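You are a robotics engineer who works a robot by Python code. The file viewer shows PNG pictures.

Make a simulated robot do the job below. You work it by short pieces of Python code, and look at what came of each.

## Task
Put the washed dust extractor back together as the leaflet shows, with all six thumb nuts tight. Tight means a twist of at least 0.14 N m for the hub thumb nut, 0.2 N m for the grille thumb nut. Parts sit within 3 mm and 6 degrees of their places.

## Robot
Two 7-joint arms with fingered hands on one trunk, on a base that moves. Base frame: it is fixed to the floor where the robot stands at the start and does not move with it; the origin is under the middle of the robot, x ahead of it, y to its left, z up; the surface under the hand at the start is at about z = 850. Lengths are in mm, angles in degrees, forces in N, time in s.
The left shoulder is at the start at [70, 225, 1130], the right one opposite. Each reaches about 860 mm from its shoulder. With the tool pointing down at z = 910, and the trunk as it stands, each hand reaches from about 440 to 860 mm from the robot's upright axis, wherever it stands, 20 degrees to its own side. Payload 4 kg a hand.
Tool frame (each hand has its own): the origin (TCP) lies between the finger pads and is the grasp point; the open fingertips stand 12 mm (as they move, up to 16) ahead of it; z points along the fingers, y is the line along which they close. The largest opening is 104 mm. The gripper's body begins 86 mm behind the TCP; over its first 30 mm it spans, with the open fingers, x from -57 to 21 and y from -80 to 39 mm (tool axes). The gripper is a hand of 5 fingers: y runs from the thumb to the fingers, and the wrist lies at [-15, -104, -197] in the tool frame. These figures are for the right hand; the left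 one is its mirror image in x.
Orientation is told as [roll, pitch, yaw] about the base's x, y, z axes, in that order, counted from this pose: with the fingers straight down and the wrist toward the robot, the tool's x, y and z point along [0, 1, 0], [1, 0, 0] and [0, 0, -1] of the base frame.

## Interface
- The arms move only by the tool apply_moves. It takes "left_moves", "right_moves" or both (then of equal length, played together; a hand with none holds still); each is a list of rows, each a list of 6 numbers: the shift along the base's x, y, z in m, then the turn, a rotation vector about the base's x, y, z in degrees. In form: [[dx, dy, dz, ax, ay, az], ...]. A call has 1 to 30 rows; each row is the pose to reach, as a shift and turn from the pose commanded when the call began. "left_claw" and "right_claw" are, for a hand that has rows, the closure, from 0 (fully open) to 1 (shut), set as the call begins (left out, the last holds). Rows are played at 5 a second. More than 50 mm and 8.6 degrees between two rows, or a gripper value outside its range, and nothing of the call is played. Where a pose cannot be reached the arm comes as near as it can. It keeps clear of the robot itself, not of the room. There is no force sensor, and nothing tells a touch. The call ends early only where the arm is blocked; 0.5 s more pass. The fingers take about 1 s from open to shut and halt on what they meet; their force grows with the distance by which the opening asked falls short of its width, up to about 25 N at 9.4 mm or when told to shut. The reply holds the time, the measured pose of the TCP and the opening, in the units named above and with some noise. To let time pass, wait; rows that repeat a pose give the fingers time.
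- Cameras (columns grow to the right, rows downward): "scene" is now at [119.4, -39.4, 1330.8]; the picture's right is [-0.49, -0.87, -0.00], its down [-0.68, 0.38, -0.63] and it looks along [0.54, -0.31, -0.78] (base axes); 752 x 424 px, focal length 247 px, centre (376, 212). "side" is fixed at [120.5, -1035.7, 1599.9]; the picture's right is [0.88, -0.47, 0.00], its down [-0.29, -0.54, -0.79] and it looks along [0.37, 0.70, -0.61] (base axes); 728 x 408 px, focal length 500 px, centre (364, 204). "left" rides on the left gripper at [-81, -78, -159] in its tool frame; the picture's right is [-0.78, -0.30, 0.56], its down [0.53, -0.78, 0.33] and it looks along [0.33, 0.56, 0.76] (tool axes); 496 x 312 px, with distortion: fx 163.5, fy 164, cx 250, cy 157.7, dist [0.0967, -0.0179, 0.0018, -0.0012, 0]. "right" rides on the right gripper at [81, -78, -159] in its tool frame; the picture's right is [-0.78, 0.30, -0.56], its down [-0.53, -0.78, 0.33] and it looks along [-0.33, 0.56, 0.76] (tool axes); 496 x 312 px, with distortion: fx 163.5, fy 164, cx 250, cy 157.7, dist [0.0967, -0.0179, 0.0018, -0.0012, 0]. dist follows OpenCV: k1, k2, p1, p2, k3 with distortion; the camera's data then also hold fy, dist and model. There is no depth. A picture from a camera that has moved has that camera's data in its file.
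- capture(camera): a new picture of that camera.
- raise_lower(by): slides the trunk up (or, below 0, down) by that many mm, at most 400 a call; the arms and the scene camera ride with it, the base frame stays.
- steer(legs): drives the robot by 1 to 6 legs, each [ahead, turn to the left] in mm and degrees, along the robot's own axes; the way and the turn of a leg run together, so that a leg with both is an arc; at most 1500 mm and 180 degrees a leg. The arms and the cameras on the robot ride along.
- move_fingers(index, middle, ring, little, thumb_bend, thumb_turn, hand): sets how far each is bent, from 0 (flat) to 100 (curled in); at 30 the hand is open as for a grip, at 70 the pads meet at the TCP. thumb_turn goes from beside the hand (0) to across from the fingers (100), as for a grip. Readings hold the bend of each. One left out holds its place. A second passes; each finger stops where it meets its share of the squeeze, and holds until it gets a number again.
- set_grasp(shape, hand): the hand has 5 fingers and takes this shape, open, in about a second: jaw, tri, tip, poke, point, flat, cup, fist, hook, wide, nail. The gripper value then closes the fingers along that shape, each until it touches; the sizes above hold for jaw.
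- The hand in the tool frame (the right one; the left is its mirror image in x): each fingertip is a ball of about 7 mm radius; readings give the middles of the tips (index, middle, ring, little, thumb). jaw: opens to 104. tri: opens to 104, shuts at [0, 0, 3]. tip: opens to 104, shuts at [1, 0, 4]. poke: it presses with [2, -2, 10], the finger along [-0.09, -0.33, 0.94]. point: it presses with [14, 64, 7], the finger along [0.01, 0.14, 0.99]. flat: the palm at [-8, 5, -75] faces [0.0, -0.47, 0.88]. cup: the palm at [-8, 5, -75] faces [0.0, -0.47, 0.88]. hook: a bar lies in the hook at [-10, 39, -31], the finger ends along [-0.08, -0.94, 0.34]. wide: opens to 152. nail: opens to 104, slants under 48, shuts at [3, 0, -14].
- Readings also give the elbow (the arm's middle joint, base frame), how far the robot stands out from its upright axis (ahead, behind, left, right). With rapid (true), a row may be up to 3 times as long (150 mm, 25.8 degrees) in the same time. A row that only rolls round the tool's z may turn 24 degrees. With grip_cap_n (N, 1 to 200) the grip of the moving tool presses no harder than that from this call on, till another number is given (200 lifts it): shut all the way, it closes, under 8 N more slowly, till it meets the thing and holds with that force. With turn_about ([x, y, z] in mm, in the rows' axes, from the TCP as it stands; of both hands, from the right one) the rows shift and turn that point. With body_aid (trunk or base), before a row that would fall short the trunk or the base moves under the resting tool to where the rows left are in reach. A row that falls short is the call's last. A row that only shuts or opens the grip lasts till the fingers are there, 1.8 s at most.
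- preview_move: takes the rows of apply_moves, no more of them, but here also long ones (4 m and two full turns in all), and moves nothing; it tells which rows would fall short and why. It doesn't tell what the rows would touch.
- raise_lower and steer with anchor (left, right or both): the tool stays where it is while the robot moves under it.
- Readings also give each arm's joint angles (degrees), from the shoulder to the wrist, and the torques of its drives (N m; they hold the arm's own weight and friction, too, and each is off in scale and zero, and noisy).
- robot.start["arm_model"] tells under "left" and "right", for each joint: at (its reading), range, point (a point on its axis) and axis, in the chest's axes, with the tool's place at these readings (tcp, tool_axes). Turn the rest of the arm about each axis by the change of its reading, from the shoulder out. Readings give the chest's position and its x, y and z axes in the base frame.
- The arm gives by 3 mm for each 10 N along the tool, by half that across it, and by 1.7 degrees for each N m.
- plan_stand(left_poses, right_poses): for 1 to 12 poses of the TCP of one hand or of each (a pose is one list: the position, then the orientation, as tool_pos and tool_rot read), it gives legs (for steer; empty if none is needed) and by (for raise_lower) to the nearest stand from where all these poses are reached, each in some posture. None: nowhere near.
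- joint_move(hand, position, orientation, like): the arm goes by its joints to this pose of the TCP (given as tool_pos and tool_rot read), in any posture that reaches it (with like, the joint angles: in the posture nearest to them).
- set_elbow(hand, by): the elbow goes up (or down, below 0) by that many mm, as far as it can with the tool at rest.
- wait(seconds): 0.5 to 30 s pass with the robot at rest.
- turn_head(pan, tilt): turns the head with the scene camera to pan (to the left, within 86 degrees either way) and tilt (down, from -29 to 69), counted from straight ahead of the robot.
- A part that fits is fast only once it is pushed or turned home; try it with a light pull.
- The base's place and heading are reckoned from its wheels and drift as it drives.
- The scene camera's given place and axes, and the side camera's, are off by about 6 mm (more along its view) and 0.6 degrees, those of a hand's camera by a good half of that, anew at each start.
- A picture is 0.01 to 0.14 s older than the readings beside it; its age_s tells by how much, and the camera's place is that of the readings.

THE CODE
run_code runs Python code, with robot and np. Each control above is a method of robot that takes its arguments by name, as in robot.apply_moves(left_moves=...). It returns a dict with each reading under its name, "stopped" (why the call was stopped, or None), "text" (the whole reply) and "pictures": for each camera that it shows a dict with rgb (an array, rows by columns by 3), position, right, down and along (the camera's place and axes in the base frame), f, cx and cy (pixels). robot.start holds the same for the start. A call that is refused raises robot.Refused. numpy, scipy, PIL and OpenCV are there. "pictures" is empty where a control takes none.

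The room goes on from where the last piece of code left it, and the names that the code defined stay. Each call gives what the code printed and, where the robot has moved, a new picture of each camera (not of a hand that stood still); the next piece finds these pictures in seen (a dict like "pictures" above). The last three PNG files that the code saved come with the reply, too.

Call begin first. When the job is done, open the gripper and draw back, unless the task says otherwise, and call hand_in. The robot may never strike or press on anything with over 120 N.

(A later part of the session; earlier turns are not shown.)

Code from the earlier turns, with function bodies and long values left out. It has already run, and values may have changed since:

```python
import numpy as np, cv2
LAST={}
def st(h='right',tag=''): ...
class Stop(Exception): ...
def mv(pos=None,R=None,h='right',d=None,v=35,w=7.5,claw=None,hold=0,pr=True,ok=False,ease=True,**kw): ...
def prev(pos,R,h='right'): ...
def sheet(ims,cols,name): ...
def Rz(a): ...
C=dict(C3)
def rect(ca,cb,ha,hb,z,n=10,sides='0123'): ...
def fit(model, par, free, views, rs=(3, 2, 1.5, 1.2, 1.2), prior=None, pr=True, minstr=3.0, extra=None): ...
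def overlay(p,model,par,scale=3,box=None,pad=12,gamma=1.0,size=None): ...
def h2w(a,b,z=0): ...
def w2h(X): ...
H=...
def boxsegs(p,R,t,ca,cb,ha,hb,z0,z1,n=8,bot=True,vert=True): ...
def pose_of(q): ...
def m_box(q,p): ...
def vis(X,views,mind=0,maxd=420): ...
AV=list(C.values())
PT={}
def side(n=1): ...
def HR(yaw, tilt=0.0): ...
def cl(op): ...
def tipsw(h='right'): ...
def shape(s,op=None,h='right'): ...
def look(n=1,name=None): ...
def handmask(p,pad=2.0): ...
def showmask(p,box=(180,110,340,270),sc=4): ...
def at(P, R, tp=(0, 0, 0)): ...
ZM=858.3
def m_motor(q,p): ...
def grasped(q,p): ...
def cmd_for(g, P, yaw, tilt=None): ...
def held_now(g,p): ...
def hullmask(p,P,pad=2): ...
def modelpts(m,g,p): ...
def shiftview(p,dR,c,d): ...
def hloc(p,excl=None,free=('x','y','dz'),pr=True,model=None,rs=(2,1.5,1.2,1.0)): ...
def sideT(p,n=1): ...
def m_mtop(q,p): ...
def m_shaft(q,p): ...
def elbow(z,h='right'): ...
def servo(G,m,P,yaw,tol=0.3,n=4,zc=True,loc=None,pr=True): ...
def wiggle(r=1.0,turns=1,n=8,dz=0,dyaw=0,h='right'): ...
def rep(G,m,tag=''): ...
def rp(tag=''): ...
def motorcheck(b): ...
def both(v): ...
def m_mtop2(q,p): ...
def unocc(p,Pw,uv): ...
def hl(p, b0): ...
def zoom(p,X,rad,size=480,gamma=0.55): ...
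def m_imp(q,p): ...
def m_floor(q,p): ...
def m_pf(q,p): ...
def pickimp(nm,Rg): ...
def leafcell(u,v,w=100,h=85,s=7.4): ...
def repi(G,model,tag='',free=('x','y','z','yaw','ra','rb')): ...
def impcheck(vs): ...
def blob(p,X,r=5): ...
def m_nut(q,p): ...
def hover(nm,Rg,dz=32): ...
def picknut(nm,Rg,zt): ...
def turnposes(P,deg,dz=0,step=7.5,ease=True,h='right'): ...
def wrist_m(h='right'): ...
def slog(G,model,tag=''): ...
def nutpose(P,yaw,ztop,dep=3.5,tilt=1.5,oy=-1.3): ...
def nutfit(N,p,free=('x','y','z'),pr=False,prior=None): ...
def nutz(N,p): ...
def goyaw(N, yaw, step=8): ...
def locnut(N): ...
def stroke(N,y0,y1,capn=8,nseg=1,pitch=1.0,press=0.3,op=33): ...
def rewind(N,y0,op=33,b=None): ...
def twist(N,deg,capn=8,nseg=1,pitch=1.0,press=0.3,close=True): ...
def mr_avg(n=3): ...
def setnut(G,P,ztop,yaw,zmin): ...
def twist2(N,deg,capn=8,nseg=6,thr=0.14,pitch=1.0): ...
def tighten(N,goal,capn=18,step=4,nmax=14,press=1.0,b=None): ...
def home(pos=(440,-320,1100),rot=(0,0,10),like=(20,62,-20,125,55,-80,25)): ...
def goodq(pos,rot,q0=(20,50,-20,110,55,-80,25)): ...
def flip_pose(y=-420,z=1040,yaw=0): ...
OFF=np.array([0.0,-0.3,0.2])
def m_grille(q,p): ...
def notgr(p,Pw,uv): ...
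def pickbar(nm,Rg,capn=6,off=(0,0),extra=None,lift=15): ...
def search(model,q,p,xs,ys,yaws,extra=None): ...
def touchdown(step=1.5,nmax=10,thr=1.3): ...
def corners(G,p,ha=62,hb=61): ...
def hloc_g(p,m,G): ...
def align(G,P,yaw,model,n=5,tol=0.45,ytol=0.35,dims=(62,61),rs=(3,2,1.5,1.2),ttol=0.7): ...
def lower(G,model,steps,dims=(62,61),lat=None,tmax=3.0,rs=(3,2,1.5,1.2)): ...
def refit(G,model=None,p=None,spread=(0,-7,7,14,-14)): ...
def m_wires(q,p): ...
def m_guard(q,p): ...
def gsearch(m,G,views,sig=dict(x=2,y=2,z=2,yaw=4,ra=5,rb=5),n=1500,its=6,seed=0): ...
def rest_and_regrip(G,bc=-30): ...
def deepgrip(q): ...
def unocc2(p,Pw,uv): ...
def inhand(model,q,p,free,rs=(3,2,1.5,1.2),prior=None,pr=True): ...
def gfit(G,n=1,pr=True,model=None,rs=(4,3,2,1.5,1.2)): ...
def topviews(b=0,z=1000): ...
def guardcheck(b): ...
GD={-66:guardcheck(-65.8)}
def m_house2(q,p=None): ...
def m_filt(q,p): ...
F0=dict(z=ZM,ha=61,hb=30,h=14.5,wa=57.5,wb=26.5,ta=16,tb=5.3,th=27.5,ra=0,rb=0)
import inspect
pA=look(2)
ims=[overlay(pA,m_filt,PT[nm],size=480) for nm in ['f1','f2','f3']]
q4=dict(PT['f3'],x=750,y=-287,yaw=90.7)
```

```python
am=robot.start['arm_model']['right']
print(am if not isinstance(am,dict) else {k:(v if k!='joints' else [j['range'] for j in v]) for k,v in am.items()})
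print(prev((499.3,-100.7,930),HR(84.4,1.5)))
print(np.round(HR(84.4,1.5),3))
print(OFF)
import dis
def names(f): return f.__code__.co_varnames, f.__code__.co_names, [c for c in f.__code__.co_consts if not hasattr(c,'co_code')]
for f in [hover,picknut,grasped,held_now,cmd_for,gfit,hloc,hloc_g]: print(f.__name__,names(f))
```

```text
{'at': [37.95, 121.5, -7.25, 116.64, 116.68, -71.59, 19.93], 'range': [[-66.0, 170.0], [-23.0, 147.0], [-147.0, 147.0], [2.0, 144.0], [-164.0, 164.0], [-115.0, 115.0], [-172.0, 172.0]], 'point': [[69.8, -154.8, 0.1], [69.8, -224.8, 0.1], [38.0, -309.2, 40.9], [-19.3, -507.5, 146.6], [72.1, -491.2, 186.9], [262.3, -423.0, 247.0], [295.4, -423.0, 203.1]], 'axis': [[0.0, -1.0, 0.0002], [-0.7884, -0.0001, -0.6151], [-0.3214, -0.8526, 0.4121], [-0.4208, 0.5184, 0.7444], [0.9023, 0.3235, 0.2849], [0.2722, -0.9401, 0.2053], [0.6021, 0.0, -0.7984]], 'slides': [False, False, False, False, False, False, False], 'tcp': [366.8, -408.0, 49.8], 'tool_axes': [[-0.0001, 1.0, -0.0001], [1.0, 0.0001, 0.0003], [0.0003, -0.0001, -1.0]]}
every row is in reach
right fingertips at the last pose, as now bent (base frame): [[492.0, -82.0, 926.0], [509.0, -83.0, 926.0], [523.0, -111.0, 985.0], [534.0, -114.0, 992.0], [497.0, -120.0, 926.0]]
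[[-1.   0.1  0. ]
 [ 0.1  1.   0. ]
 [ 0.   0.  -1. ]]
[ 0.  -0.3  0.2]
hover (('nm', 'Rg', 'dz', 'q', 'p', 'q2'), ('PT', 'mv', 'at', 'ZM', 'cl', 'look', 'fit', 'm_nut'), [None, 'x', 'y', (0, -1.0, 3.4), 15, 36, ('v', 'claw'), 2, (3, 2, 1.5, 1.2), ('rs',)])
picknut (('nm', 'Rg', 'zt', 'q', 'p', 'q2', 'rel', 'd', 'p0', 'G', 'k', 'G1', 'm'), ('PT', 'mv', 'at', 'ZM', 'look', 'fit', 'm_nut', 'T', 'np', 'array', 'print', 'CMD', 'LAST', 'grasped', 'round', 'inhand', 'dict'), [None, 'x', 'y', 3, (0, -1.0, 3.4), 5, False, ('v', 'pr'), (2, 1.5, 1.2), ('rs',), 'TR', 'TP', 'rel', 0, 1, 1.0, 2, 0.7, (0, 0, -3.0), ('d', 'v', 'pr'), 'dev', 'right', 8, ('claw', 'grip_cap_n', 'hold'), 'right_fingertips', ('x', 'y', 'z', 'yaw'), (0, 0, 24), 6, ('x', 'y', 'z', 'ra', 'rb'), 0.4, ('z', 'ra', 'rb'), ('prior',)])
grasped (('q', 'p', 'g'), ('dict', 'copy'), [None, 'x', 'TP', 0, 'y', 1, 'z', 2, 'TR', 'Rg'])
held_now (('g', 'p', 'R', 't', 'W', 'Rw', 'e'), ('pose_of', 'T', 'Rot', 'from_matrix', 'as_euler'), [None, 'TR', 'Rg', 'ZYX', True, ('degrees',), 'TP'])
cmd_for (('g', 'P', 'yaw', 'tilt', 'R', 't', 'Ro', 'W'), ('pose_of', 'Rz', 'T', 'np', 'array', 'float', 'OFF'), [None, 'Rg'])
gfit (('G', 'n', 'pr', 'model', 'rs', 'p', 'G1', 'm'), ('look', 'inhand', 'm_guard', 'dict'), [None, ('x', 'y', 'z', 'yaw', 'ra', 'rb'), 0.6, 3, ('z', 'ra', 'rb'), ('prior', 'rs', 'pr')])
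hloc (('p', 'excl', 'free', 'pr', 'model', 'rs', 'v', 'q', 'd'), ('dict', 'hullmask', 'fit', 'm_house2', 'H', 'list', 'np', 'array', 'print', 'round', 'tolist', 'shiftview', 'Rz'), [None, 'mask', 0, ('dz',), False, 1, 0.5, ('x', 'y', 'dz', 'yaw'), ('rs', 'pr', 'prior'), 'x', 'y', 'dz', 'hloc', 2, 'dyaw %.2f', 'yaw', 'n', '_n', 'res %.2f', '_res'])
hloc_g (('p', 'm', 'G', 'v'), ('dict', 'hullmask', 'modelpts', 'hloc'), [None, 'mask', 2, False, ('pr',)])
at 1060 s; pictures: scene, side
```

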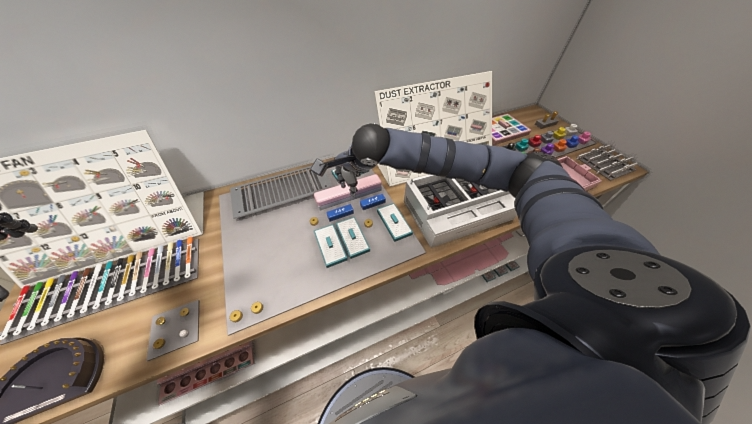

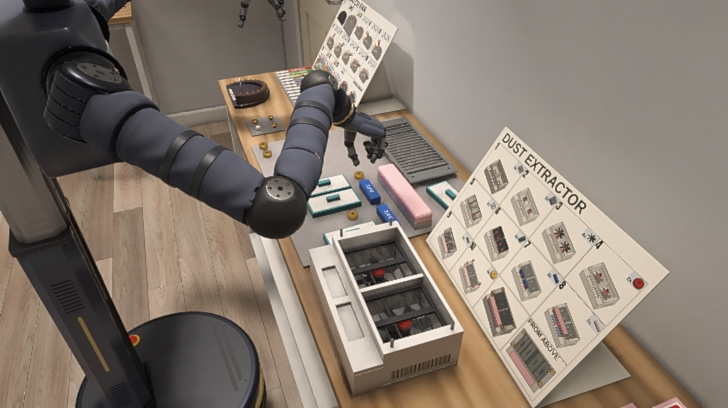

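```python
GP=(0,-1.0,3.4)
def hoverP(q,model,Rg,zc,op,dz=30,free=('x','y','yaw'),v=20,rs=(3,2,1.5,1.2)):
    mv(at((q['x'],q['y'],zc+dz),Rg,GP),Rg,claw=cl(op),v=v)
    p=look(2); q2=fit(model,q,list(free),[p],rs=rs)
    print('shift',[round(float(q2[k]-q[k]),2) for k in free])
    return p,q2
Rg=HR(84.4,1.5)
mv((500,-110,970),Rg)
p,q=hoverP(PT['f1'],m_filt,Rg,882.6,30)
overlay(p,m_filt,q,size=800).save('a.png')
```

```text
r pos [ 500.2 -109.6  971.7] rot [-0.2, -1.5, 84.3] dev [0.2 0.4 1.7] [-0.  -0.2 -0.1] open 21.1 q [61, 45, -66, 100, 93, -64, -38] 
 r pos [499.7 -99.7 915.8] rot [0.0, -1.4, 84.7] dev [ 0.3 -0.2 -0. ] [-0.1  0.   0.3] open 27.2 q [56, 42, -68, 96, 90, -60, -42] 
x=498.52(0.07) y=-100.76(0.07) yaw=-5.80(0.12) n 106 res 0.14
shift [-0.77, -0.03, -0.21]
at 1065 s; pictures: scene, right, side, a.png
```

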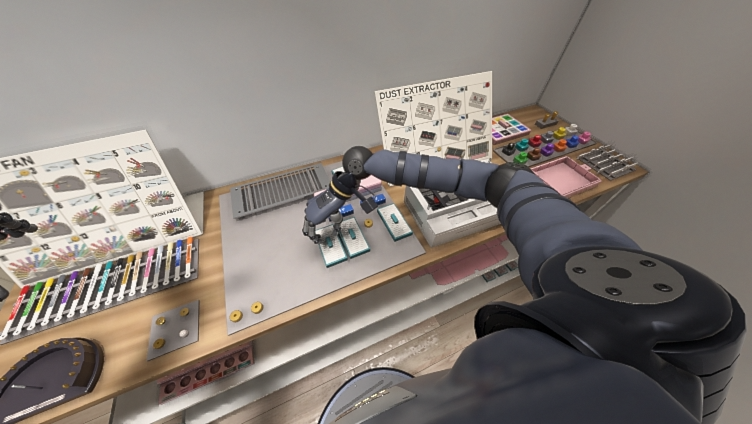

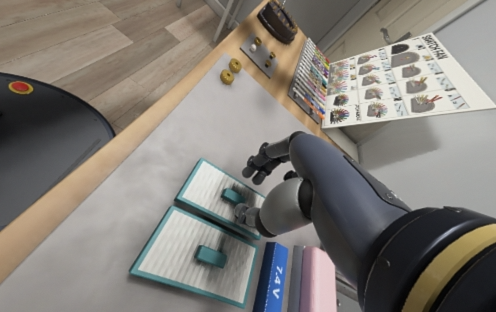

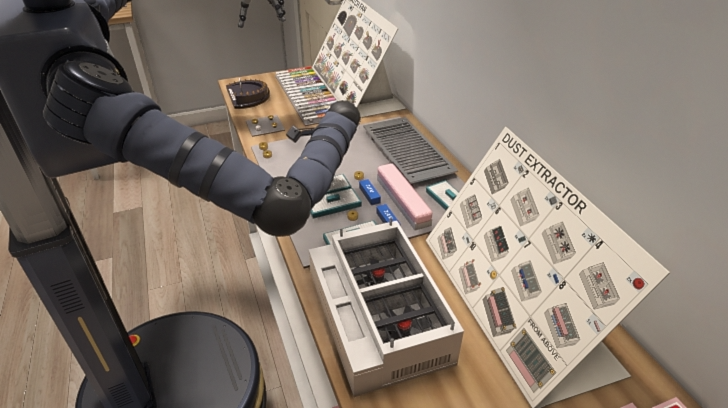

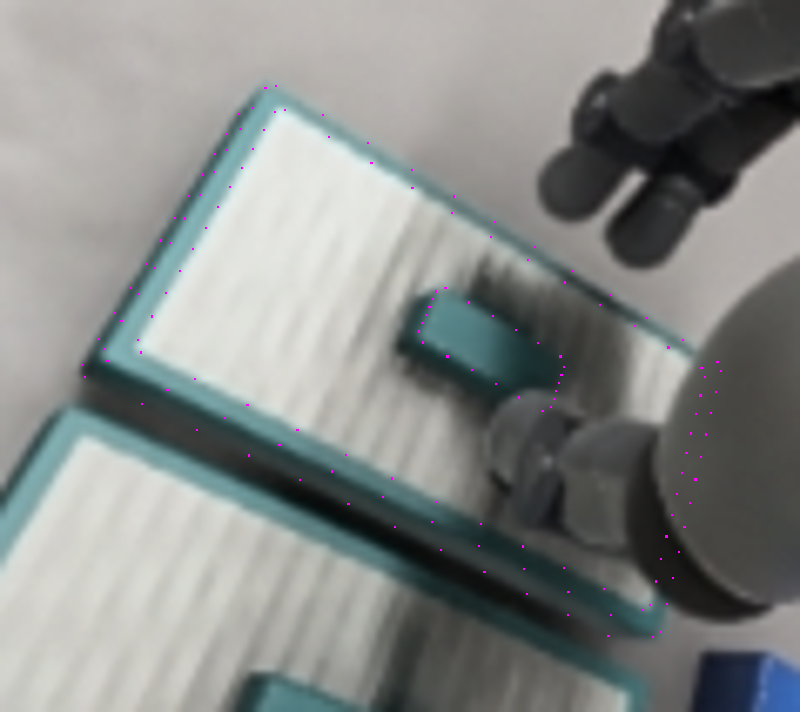

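```python
def pickP(q,model,Rg,zc,capn=10,lift=20,free=('x','y','yaw'),rs=(2,1.5,1.2)):
    mv(at((q['x'],q['y'],zc+3),Rg,GP),Rg,v=8,pr=False)
    p=look(2); q2=fit(model,q,list(free),[p],rs=rs)
    rel=p['TR'].T@(np.array([q2['x'],q2['y'],zc])-p['TP']); print('rel',np.round(rel,2))
    d=p['TR']@np.array([rel[0]-GP[0],rel[1]-GP[1],0]); d[2]=0
    if np.linalg.norm(d)>4: raise Stop('off')
    if np.linalg.norm(d)<0.7: d=d*0
    mv(d=d+np.array([0,0,-3.0]),v=5)
    dz=LAST['right']['dev'] if 'dev' in LAST.get('right',{}) else None
    mv(d=(0,0,0),claw=1,grip_cap_n=capn,hold=3)
    p0=look(2); q3=fit(model,q2,list(free),[p0],rs=rs)
    G=grasped(q3,p0); print('G0',{k:round(float(G[k]),2) for k in ['x','y','z','yaw']})
    mv(d=(0,0,lift),v=6)
    r=gfit(G,2,model=model)
    return G,r
G0,r=pickP(q,m_filt,Rg,882.6)
print(type(r),len(r))
```

```text
x=498.63(0.07) y=-101.06(0.11) yaw=-5.74(0.15) n 86 res 0.15
rel [-0.4 -1.5  5. ]
 r pos [498.5 -99.9 885.8] rot [-0.1, -1.4, 84.6] dev [-0.1 -0.3 -0. ] [-0.1 -0.1  0.2] open 27.7 q [53, 41, -68, 94, 89, -58, -44] 
 r pos [ 498.6 -100.3  885.7] rot [-0.1, -1.4, 84.6] dev [-0.  -0.7 -0.1] [-0.1 -0.1  0.2] open 4.8 q [54, 41, -68, 94, 89, -58, -44] 
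x=498.59(0.07) y=-100.95(0.10) yaw=-5.82(0.14) n 77 res 0.15
G0 {'x': -0.12, 'y': -1.06, 'z': -27.71, 'yaw': -5.82}
 r pos [498.5 -99.6 905.8] rot [-0.1, -1.6, 84.6] dev [-0.1 -0.  -0. ] [ 0.1 -0.1  0.2] open 4.1 q [56, 42, -69, 96, 90, -59, -42] 
x=-0.43(0.15) y=-0.97(0.23) z=-28.15(0.42) yaw=-6.43(0.17) ra=-0.52(0.41) rb=1.05(0.39) n 78 res 0.09
<class 'tuple'> 3
at 1070 s; pictures: scene, right, side
```

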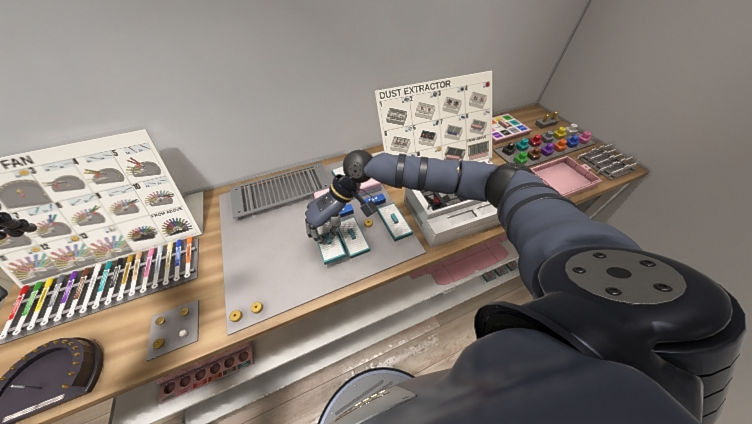

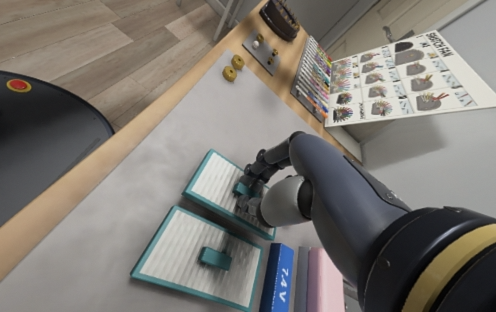

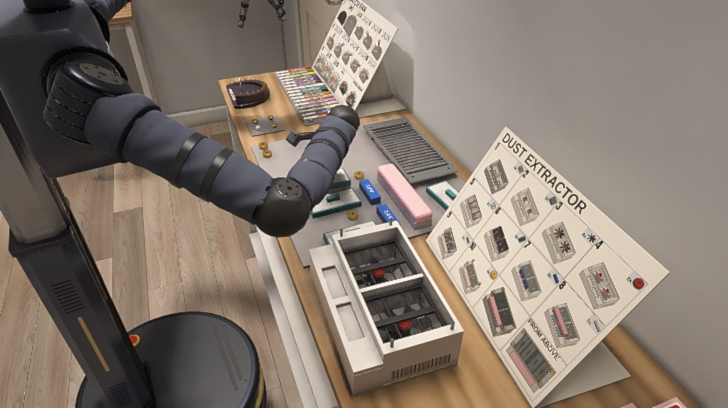

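```python
print([type(x) for x in r])
G=[x for x in r if isinstance(x,dict) and 'Rg' in x][0]
robot.wait(seconds=2.0)
r=gfit(G,2,model=m_filt)
print([ (list(x.keys())[:5] if isinstance(x,dict) else type(x)) for x in r])
st()
```

```text
[<class 'dict'>, <class 'function'>, <class 'dict'>]
x=-0.42(0.16) y=-0.87(0.23) z=-28.39(0.42) yaw=-6.40(0.17) ra=-0.48(0.41) rb=1.15(0.39) n 78 res 0.09
[['z', 'ha', 'hb', 'h', 'wa'], <class 'function'>, ['position', 'right', 'down', 'along', 'f']]
 r pos [498.5 -99.6 905.8] rot [-0.1, -1.6, 84.6] dev [-0.1 -0.  -0. ] [ 0.1 -0.1  0.2] open 4.1 q [56, 42, -69, 96, 90, -59, -42]
at 1072 s; pictures: scene, side
```

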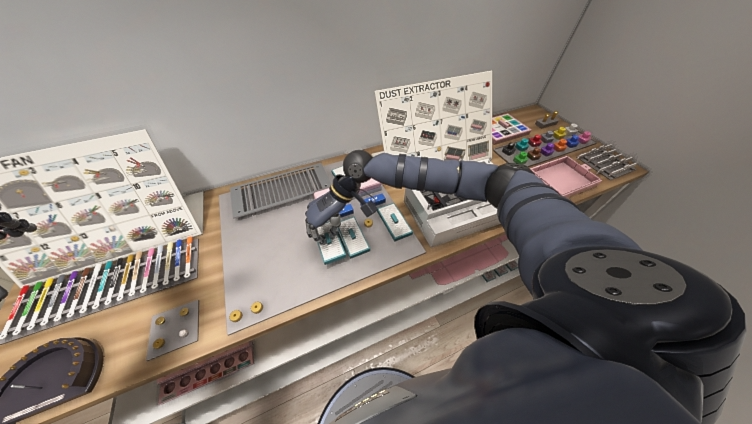

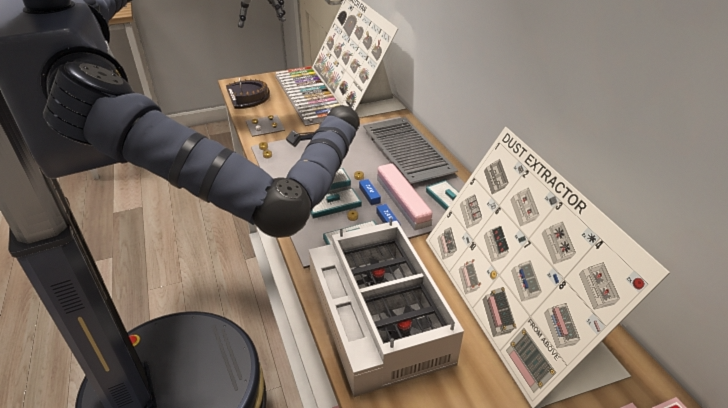

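```python
G=r[0]
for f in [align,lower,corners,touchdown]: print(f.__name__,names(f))
HY=H['yaw']
mv(d=(0,0,110),v=20)
P=h2w(0,96.8,985)
c=cmd_for(G,P,HY); print(c[0],np.round(c[1],3))
mv(c[0]+np.array([0,0,5]),c[1],v=30)
r=gfit(G,2,model=m_filt); G=r[0]
```

```text
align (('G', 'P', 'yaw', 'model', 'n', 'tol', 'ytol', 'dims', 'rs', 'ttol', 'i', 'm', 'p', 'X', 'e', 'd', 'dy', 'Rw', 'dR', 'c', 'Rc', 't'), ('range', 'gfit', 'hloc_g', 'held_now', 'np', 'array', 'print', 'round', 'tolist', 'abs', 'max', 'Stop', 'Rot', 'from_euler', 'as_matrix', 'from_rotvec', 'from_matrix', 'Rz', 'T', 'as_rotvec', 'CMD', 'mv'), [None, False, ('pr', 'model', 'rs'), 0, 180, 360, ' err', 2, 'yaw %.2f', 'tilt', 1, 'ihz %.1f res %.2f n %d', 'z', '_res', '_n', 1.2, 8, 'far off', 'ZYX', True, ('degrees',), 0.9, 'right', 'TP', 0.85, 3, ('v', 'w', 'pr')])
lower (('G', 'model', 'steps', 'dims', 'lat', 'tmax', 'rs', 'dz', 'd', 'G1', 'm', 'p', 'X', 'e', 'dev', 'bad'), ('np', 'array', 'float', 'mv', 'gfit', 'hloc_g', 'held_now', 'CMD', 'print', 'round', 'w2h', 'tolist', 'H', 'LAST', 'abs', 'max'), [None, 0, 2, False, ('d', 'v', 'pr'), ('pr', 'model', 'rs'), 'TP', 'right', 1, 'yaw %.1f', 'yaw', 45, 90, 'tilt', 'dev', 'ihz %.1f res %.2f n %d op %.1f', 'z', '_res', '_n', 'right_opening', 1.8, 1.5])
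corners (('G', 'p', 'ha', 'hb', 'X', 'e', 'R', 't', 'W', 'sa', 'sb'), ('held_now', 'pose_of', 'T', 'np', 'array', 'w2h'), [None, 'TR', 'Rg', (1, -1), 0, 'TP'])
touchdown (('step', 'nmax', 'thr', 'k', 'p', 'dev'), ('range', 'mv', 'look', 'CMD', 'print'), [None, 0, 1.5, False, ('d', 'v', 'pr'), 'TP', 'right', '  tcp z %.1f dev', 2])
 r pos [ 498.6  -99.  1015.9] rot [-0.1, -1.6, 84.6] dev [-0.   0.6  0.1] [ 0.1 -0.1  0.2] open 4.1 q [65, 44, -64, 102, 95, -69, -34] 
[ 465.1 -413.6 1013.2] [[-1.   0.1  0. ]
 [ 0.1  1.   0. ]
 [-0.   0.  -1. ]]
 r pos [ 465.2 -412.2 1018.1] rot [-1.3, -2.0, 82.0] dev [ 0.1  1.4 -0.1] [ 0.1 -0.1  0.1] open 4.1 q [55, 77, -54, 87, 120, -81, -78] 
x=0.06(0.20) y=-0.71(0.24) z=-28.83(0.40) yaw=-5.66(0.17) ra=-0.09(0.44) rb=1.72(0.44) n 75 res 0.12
at 1077 s; pictures: scene, right, side
```

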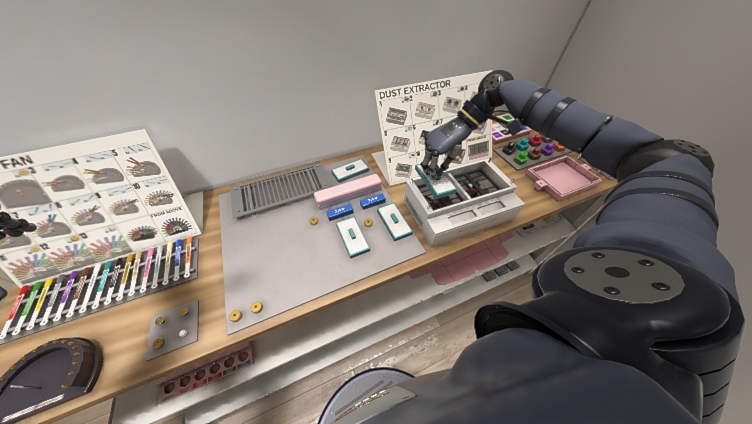

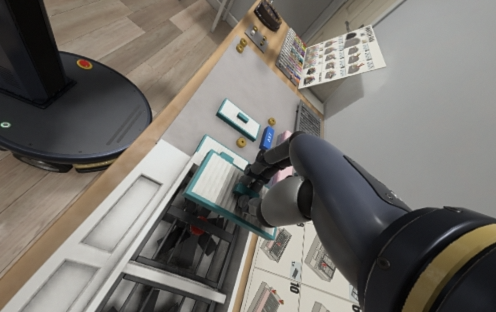

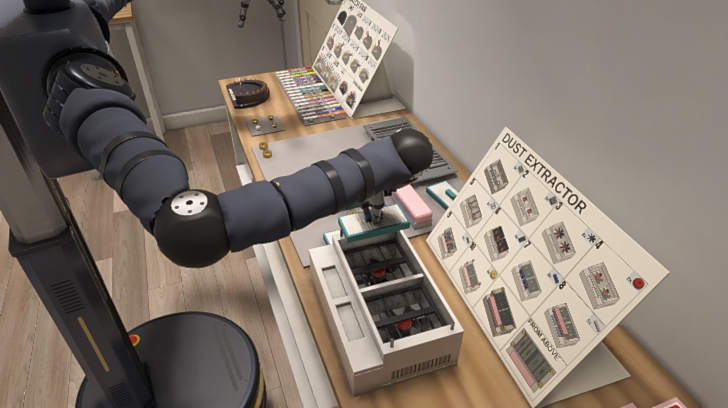

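```python
c=cmd_for(G,h2w(0,96.8,966),HY); mv(c[0],c[1],v=10)
r=align(G,h2w(0,96.8,966),HY,m_filt,dims=(61,29.65))
print(type(r), len(r))
```

```text
r pos [ 464.5 -414.4  994.4] rot [-1.7, -1.7, 81.4] dev [ 0.2 -0.9 -0.2] [0.2 0.1 0.2] open 4.1 q [52, 77, -55, 86, 120, -77, -80] 
 err [-1.05, 0.02, 0.49] yaw -0.17 tilt [0.3, -0.1] ihz -29.0 res 0.12 n 77
 err [1.31, -0.05, 0.9] yaw 0.21 tilt [0.1, -0.2] ihz -29.2 res 0.14 n 78
 err [0.33, 0.62, 0.17] yaw -0.09 tilt [-0.2, -0.2] ihz -29.3 res 0.13 n 77
 err [-1.13, -0.01, -0.19] yaw -0.15 tilt [-0.1, -0.2] ihz -29.4 res 0.13 n 78
 err [0.3, -0.06, 0.16] yaw 0.28 tilt [0.0, 0.4] ihz -29.4 res 0.12 n 77
<class 'tuple'> 3
at 1081 s; pictures: scene, right, side
```

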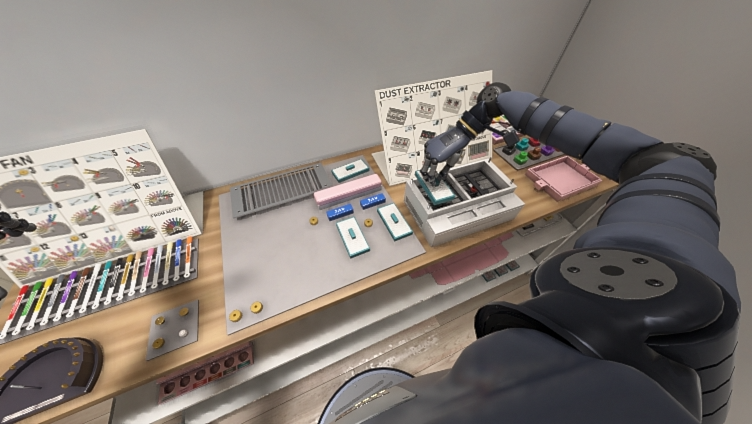

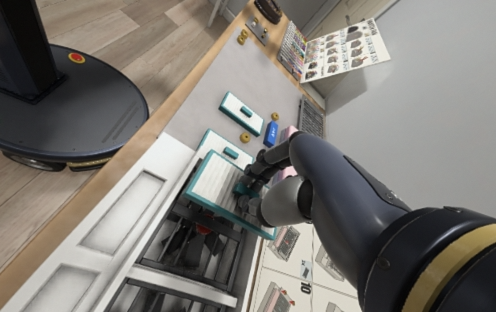

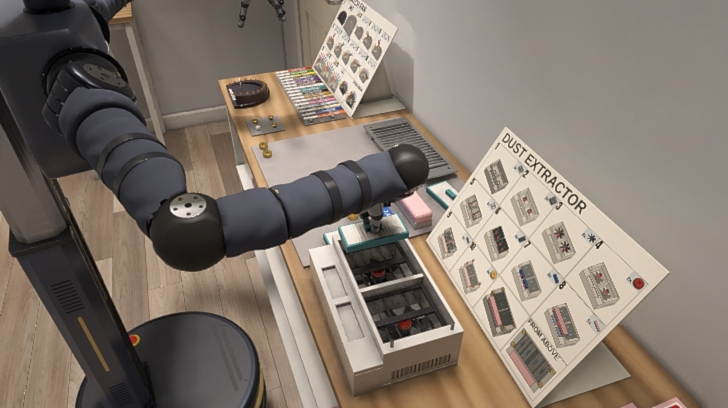

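```python
G=r[0]
print([type(x) for x in r])
lat=Rz(HY)@np.array([0,-1.2,0])
mv(d=lat+np.array([0,0,-17]),v=10,pr=False)
r=lower(G,m_filt,[0,6,8,10],dims=(61,29.65))
print(type(r))
```

```text
[<class 'dict'>, <class 'function'>, <class 'dict'>]
[-2.5, 96.6, 948.2] yaw 1.2 tilt [3.5, 0.7] dev [ 0.1  0.2 -0.9] ihz -29.7 res 0.23 n 76 op 3.9
<class 'tuple'>
at 1082 s; pictures: scene, right, side
```

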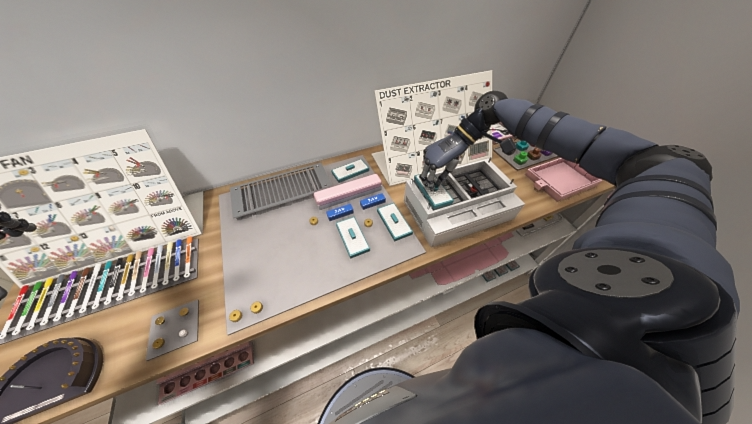

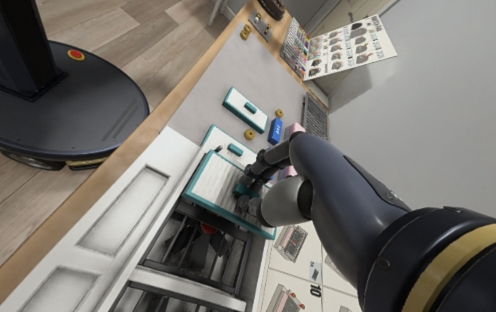

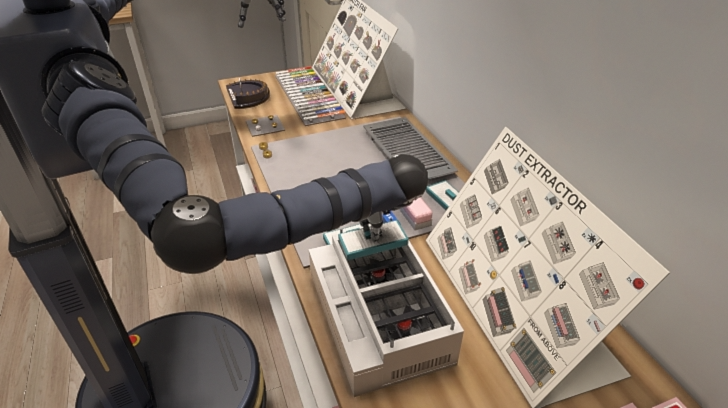

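```python
print([type(x) for x in r])
Gb=r[0]
G1,m,p=gfit(G,3,model=m_filt,rs=(1.5,1.2,1.0))
pl=hloc_g(p,m,G1)
print(held_now(G1,pl))
im1=overlay(p,m,G1,size=700)
ps=side(2)
im2=zoom(ps,h2w(0,96,950),90,size=700)
sheet([im1,im2],2,'a.png')
```

```text
[<class 'dict'>, <class 'function'>, <class 'dict'>, <class 'numpy.ndarray'>, <class 'numpy.bool'>]
x=0.28(0.16) y=-0.84(0.22) z=-29.20(0.41) yaw=-5.39(0.16) ra=-0.21(0.42) rb=1.07(0.39) n 77 res 0.10
(array([ 464.9, -414.9,  948.7]), array([-9.1, -0.8,  0.6]))
at 1082 s; pictures: a.png
```

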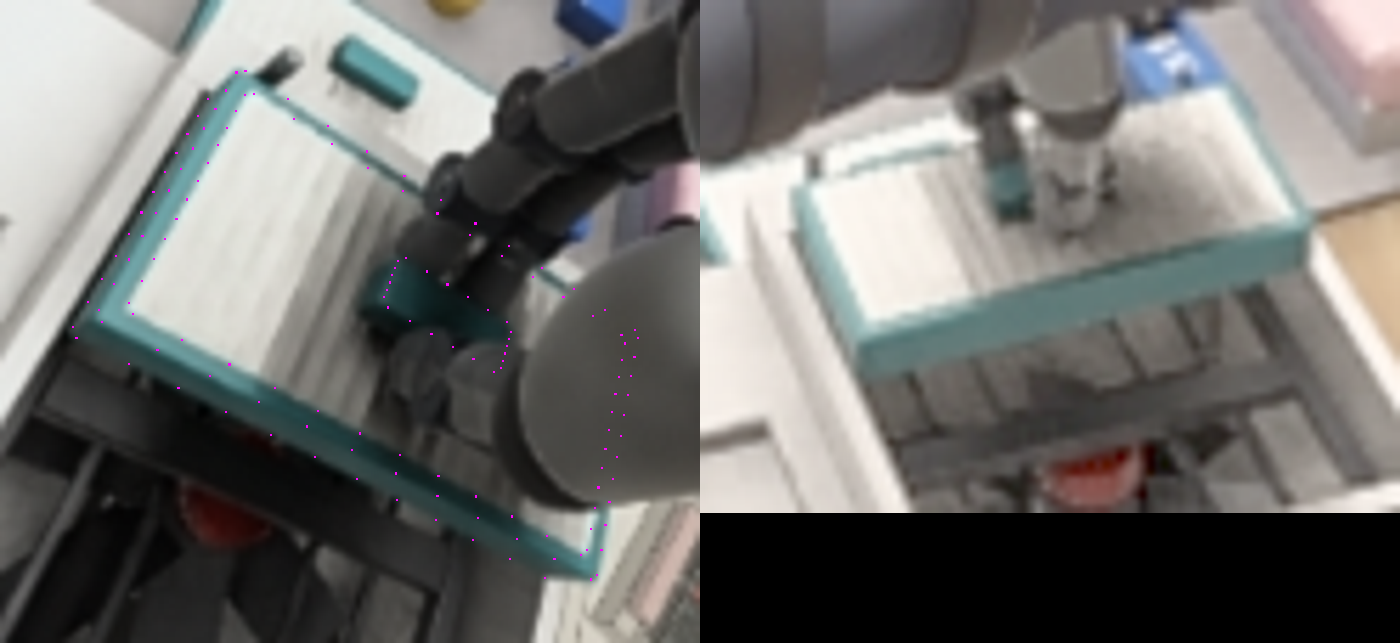

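```python
G=G1
print(np.round(w2h(held_now(G1,pl)[0]),2))
o=m_filt(PT['f2'],pA)
print(type(o),len(o))
for e in o[:20]:
    print([ (x.shape if hasattr(x,'shape') else x) for x in e] if isinstance(e,(list,tuple)) else getattr(e,'shape',e))
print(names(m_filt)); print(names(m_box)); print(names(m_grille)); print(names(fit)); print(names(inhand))
```

```text
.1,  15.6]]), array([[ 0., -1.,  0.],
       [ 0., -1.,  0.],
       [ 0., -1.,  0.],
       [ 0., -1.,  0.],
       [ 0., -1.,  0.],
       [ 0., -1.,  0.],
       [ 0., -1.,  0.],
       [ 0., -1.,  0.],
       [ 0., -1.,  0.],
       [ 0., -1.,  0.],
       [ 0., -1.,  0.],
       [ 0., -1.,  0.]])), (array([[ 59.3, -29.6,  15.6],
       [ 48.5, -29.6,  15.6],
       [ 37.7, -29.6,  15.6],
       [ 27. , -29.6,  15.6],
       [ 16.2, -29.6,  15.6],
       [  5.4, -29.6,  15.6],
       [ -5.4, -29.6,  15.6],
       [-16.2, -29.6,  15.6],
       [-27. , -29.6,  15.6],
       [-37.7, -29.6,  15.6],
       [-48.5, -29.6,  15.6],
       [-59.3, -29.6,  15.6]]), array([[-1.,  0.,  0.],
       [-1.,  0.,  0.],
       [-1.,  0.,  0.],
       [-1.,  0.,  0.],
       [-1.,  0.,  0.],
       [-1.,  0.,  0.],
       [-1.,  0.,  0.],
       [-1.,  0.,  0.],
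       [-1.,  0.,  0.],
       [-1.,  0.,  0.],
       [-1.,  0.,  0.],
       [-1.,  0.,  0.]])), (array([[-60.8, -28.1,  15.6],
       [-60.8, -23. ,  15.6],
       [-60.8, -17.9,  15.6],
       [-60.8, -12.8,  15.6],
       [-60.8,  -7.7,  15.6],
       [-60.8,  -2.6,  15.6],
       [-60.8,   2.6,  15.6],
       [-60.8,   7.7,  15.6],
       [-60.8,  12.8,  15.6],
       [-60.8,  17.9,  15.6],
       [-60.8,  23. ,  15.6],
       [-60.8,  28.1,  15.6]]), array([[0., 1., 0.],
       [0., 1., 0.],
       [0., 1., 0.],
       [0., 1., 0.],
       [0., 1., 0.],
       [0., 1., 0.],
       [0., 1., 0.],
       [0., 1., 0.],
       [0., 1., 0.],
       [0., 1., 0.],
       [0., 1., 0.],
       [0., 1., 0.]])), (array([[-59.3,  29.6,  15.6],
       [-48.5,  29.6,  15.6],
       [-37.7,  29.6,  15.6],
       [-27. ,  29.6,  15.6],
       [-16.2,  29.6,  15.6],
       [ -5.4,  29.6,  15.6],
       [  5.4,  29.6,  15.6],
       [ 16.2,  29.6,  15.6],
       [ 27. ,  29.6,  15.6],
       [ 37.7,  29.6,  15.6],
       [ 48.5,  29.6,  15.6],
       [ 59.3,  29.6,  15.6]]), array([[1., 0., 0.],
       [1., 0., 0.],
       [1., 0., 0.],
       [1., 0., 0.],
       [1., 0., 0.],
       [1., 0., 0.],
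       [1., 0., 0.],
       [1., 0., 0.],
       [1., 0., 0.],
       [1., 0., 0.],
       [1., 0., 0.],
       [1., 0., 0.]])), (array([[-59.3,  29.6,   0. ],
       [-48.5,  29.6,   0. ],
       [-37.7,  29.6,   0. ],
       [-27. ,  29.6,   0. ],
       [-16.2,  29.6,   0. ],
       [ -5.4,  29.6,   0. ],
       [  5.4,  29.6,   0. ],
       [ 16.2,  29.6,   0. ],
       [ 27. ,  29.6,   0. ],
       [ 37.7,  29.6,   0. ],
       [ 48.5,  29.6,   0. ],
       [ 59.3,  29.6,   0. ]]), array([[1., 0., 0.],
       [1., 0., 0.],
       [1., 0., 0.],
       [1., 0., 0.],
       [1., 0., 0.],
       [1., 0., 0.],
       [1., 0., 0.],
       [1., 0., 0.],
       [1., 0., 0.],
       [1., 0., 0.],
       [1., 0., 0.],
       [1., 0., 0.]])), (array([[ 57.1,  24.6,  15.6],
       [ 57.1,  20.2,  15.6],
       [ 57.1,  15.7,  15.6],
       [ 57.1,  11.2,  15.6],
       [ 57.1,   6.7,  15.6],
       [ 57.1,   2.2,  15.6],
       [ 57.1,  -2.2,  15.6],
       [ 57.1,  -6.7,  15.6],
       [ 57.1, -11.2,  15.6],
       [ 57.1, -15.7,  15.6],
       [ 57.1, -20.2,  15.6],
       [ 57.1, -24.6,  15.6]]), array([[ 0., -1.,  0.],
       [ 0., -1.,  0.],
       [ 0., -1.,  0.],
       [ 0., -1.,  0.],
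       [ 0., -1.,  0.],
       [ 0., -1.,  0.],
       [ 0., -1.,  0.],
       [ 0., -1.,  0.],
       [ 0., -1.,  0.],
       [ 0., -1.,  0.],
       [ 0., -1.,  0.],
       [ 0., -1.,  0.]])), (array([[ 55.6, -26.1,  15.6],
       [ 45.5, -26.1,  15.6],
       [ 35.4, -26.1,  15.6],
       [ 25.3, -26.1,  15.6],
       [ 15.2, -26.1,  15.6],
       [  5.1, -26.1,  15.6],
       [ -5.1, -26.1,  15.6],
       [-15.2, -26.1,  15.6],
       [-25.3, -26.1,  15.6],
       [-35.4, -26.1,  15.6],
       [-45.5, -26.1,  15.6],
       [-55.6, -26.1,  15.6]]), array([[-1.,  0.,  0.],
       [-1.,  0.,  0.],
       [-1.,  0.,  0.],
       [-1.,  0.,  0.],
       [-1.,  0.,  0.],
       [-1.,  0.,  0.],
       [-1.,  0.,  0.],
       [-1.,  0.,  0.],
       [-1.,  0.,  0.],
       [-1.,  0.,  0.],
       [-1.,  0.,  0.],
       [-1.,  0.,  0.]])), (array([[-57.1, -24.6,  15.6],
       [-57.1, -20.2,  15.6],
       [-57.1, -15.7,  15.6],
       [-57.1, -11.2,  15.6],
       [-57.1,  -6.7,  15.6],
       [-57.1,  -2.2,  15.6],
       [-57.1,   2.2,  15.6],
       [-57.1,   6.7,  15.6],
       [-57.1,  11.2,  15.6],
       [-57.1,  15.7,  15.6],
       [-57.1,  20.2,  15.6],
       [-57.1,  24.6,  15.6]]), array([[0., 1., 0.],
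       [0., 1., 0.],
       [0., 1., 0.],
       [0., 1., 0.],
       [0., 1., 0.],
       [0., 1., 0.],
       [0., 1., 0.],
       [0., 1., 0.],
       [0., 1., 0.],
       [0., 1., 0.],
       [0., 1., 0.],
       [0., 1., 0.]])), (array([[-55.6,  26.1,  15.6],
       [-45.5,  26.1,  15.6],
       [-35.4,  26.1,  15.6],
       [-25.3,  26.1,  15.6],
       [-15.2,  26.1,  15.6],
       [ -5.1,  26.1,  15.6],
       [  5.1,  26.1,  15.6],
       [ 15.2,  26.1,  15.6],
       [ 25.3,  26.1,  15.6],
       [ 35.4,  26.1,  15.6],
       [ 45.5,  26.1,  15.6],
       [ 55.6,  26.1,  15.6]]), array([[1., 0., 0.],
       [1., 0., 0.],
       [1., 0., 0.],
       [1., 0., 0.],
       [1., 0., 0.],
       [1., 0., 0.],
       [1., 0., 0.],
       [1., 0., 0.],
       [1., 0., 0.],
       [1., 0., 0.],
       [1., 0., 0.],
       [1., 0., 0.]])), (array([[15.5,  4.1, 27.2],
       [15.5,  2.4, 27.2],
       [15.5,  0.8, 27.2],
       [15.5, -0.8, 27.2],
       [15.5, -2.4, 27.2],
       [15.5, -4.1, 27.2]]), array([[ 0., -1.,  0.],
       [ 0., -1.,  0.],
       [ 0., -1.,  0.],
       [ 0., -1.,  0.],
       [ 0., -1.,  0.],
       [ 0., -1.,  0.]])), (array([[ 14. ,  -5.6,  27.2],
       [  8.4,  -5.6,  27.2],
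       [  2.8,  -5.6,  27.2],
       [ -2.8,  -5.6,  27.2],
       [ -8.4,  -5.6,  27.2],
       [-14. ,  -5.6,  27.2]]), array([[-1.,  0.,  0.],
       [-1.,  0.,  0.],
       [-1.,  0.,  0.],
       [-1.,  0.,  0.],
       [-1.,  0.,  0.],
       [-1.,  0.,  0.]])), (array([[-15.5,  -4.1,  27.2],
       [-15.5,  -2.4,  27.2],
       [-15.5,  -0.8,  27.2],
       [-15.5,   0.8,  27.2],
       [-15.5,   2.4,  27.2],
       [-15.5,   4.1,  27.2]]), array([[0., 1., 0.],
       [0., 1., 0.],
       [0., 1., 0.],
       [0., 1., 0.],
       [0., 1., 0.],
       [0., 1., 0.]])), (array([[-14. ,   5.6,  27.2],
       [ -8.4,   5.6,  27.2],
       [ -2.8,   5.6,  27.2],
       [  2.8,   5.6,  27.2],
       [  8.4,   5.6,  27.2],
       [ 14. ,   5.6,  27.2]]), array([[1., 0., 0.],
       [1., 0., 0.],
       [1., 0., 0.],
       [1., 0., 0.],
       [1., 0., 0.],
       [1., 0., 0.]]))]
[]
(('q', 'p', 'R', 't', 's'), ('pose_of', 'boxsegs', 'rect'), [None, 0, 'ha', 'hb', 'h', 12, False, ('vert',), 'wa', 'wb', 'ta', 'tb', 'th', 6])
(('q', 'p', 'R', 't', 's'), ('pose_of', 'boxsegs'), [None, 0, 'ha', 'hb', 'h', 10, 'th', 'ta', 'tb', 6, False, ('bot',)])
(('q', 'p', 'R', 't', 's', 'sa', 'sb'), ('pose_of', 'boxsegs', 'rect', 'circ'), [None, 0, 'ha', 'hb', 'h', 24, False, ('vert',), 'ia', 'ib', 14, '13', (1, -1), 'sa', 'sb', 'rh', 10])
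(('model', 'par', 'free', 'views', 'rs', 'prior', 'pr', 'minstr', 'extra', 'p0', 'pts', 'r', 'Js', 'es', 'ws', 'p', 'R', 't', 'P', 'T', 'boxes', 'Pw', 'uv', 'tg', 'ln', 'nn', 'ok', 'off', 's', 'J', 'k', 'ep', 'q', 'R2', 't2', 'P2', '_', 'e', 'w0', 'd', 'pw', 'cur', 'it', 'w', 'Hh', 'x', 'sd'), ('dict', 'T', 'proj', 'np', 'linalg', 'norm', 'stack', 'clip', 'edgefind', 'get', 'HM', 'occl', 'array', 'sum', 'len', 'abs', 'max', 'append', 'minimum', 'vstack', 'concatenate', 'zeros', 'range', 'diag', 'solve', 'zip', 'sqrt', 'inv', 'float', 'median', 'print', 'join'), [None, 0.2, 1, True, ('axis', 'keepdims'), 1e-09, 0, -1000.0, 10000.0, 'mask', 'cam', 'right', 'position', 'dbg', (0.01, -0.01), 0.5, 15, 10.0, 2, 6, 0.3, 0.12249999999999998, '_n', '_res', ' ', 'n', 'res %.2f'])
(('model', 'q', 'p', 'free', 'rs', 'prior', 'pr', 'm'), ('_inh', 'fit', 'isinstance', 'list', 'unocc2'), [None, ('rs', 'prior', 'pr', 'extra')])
at 1082 s; pictures: none, as the robot has not moved
```

```python
def m_filt2(q,p):
    R,t,s,b=m_filt(q,p)
    s=[x for x in s if x[0][:,2].mean()>5]
    return R,t,s,b
RS=(1.5,1.2,1.0)
r=lower(G,m_filt2,[0,5,6,8,8],dims=(61,29.65),rs=RS); G=r[0]; print(r[3],r[4])
```

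```text
[0.2, 96.9, 948.9] yaw -0.0 tilt [-1.6, 1.2] dev [ 0.1  0.2 -0.7] ihz -29.3 res 0.08 n 54 op 3.9
[0.6, 96.9, 944.2] yaw -0.1 tilt [-1.6, 1.2] dev [ 0.6 -0.  -0.2] ihz -29.4 res 0.08 n 56 op 3.9
[0.1, 96.5, 937.9] yaw -0.1 tilt [-2.0, 1.6] dev [-0.  -0.5 -0.4] ihz -29.5 res 0.15 n 54 op 3.9
[1.3, 97.2, 929.9] yaw -0.1 tilt [-1.9, 2.2] dev [ 1.1 -0.3 -0.4] ihz -29.5 res 0.09 n 56 op 3.9
[0.6, 97.4, 921.9] yaw -1.5 tilt [-2.7, 1.8] dev [ 0.3  0.2 -0.3] ihz -29.6 res 0.11 n 44 op 5.0
[ 465.8 -414.2  921.9] False
at 1088 s; pictures: scene, right, side
```

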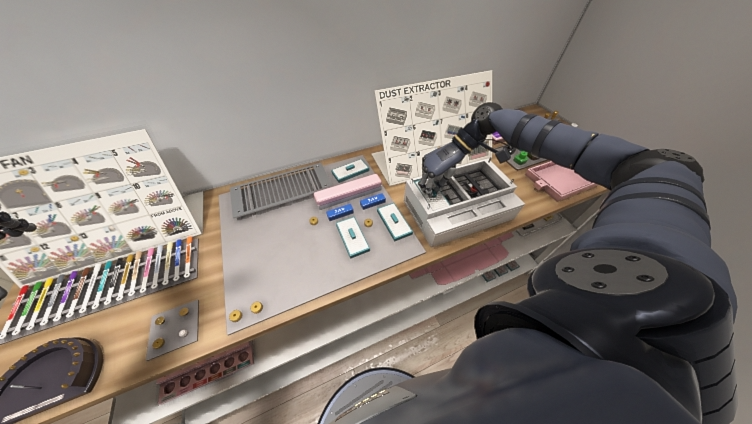

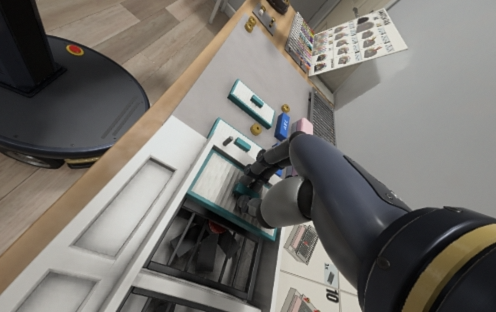

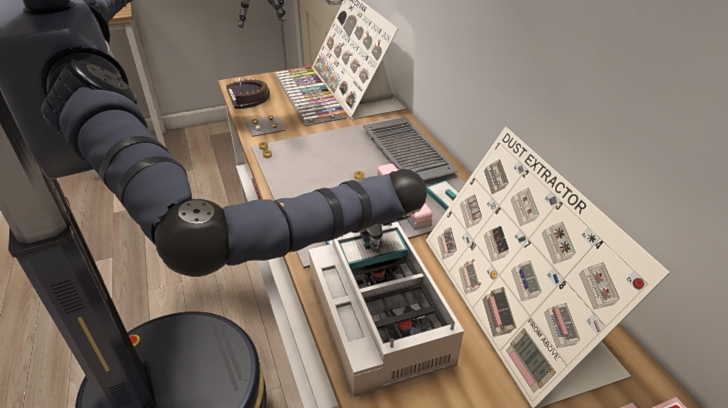

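```python
mv(d=Rz(HY)@np.array([-0.5,-0.7,0]),v=5,pr=False)
r=lower(G,m_filt2,[4,2.5,1.5,1.5],dims=(61,29.65),rs=RS,tmax=5); G=r[0]; print(r[3],r[4])
overlay(r[2],r[1],r[0],size=700).save('a.png')
```

```text
[0.4, 96.8, 918.1] yaw -1.3 tilt [-2.8, 2.1] dev [ 0.5  0.2 -0.1] ihz -29.6 res 0.13 n 41 op 5.0
[-0.6, 97.1, 915.6] yaw -0.6 tilt [-0.7, 2.2] dev [ 0.3  0.4 -0.1] ihz -29.6 res 0.12 n 40 op 5.0
[-0.7, 97.1, 914.9] yaw -0.6 tilt [-0.1, 1.6] dev [0.5 0.6 0.8] ihz -29.7 res 0.07 n 39 op 5.1
[-0.8, 97.2, 914.4] yaw -0.5 tilt [0.2, 1.1] dev [0.5 0.8 1.9] ihz -29.8 res 0.09 n 37 op 5.1
[ 464.4 -414.1  914.4] True
at 1091 s; pictures: scene, right, side, a.png
```

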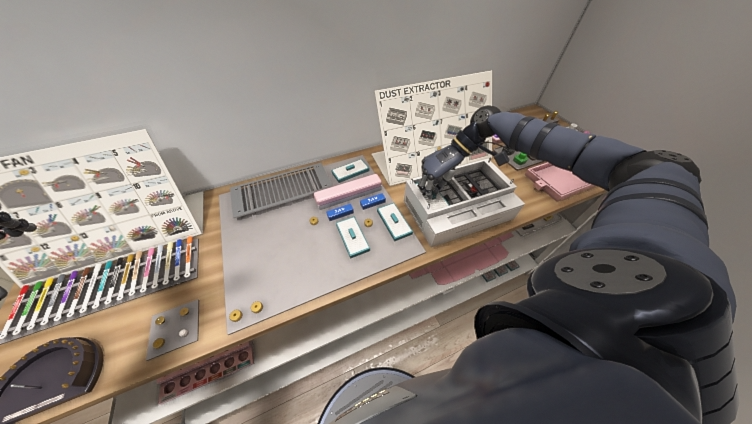

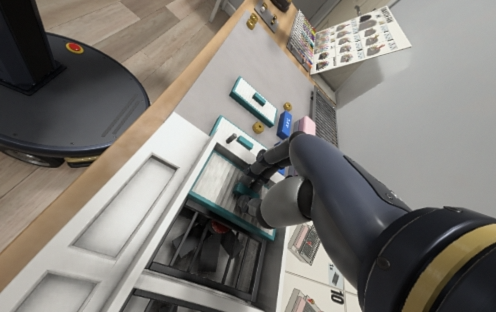

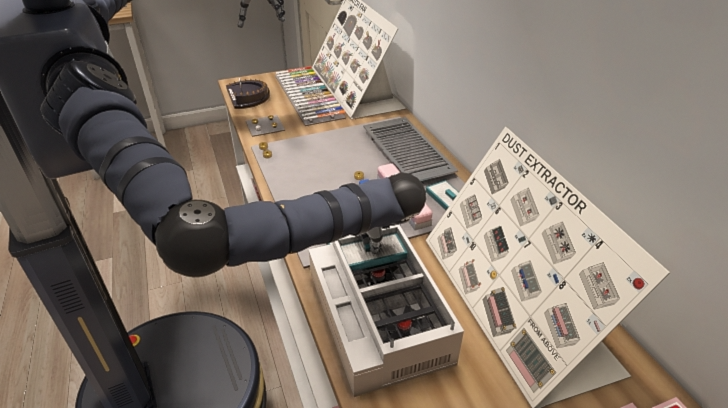

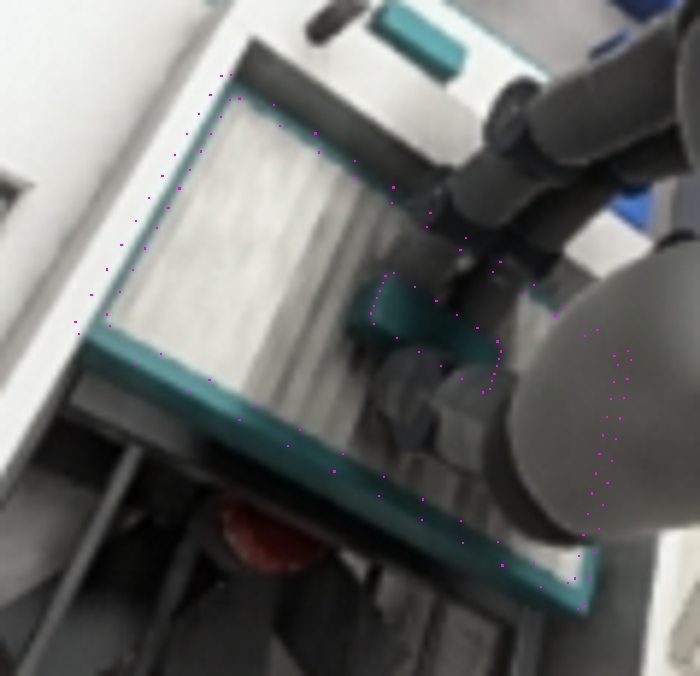

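```python
def release(op=24,up=50,back=1.0):
    mv(d=(0,0,back),v=4,pr=False)
    mv(d=(0,0,0),claw=cl(op),hold=3,pr=False)
    mv(d=(0,0,8),v=4,pr=False); mv(d=(0,0,up-8),v=15)
def checkF(b,z=913.5,views=None):
    P=h2w(0,b,z); q=dict(PT['f2'],x=P[0],y=P[1],z=z,yaw=HY,ra=0,rb=0)
    q=fit(m_filt2,q,['x','y','z','yaw','ra','rb'],views,rs=(2.5,1.5,1.2,1.0),extra=unocc2,prior={'ra':3,'rb':3,'z':3})
    print(np.round(w2h((q['x'],q['y'],q['z'])),2),'yaw',round(q['yaw']-HY,2))
    return q
release()
p1=hloc(look(2))
mv(h2w(20,40,1010),HR(40)); p2=hloc(look(2))
q=checkF(96.8,views=[p1,p2])
sheet([overlay(p,m_filt2,q,size=600) for p in (p1,p2)],2,'a.png')
```

```text
r pos [ 462.3 -414.7  994.6] rot [-1.9, -2.1, 80.8] dev [-0.7  0.4  1.3] [ 0.  -0.  -0.2] open 25.3 q [55, 78, -58, 87, 122, -76, -81] 
hloc [0.57, 0.72, -0.97] dyaw 0.00 n 170 res 0.12
 r pos [ 475.1 -473.4 1010.3] rot [0.0, -0.3, 40.3] dev [-0.9  0.5  0.3] [ 0.2 -0.2  0.3] open 25.3 q [52, 89, -58, 93, 115, -55, -46] 
hloc [0.32, -0.31, -0.16] dyaw 0.00 n 226 res 0.17
x=464.00(0.25) y=-416.28(0.22) z=915.20(0.47) yaw=-9.89(0.16) ra=-1.20(0.51) rb=-0.18(0.31) n 140 res 0.15
[ -0.9  95.  915.2] yaw -0.82
at 1098 s; pictures: scene, right, side, a.png
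```

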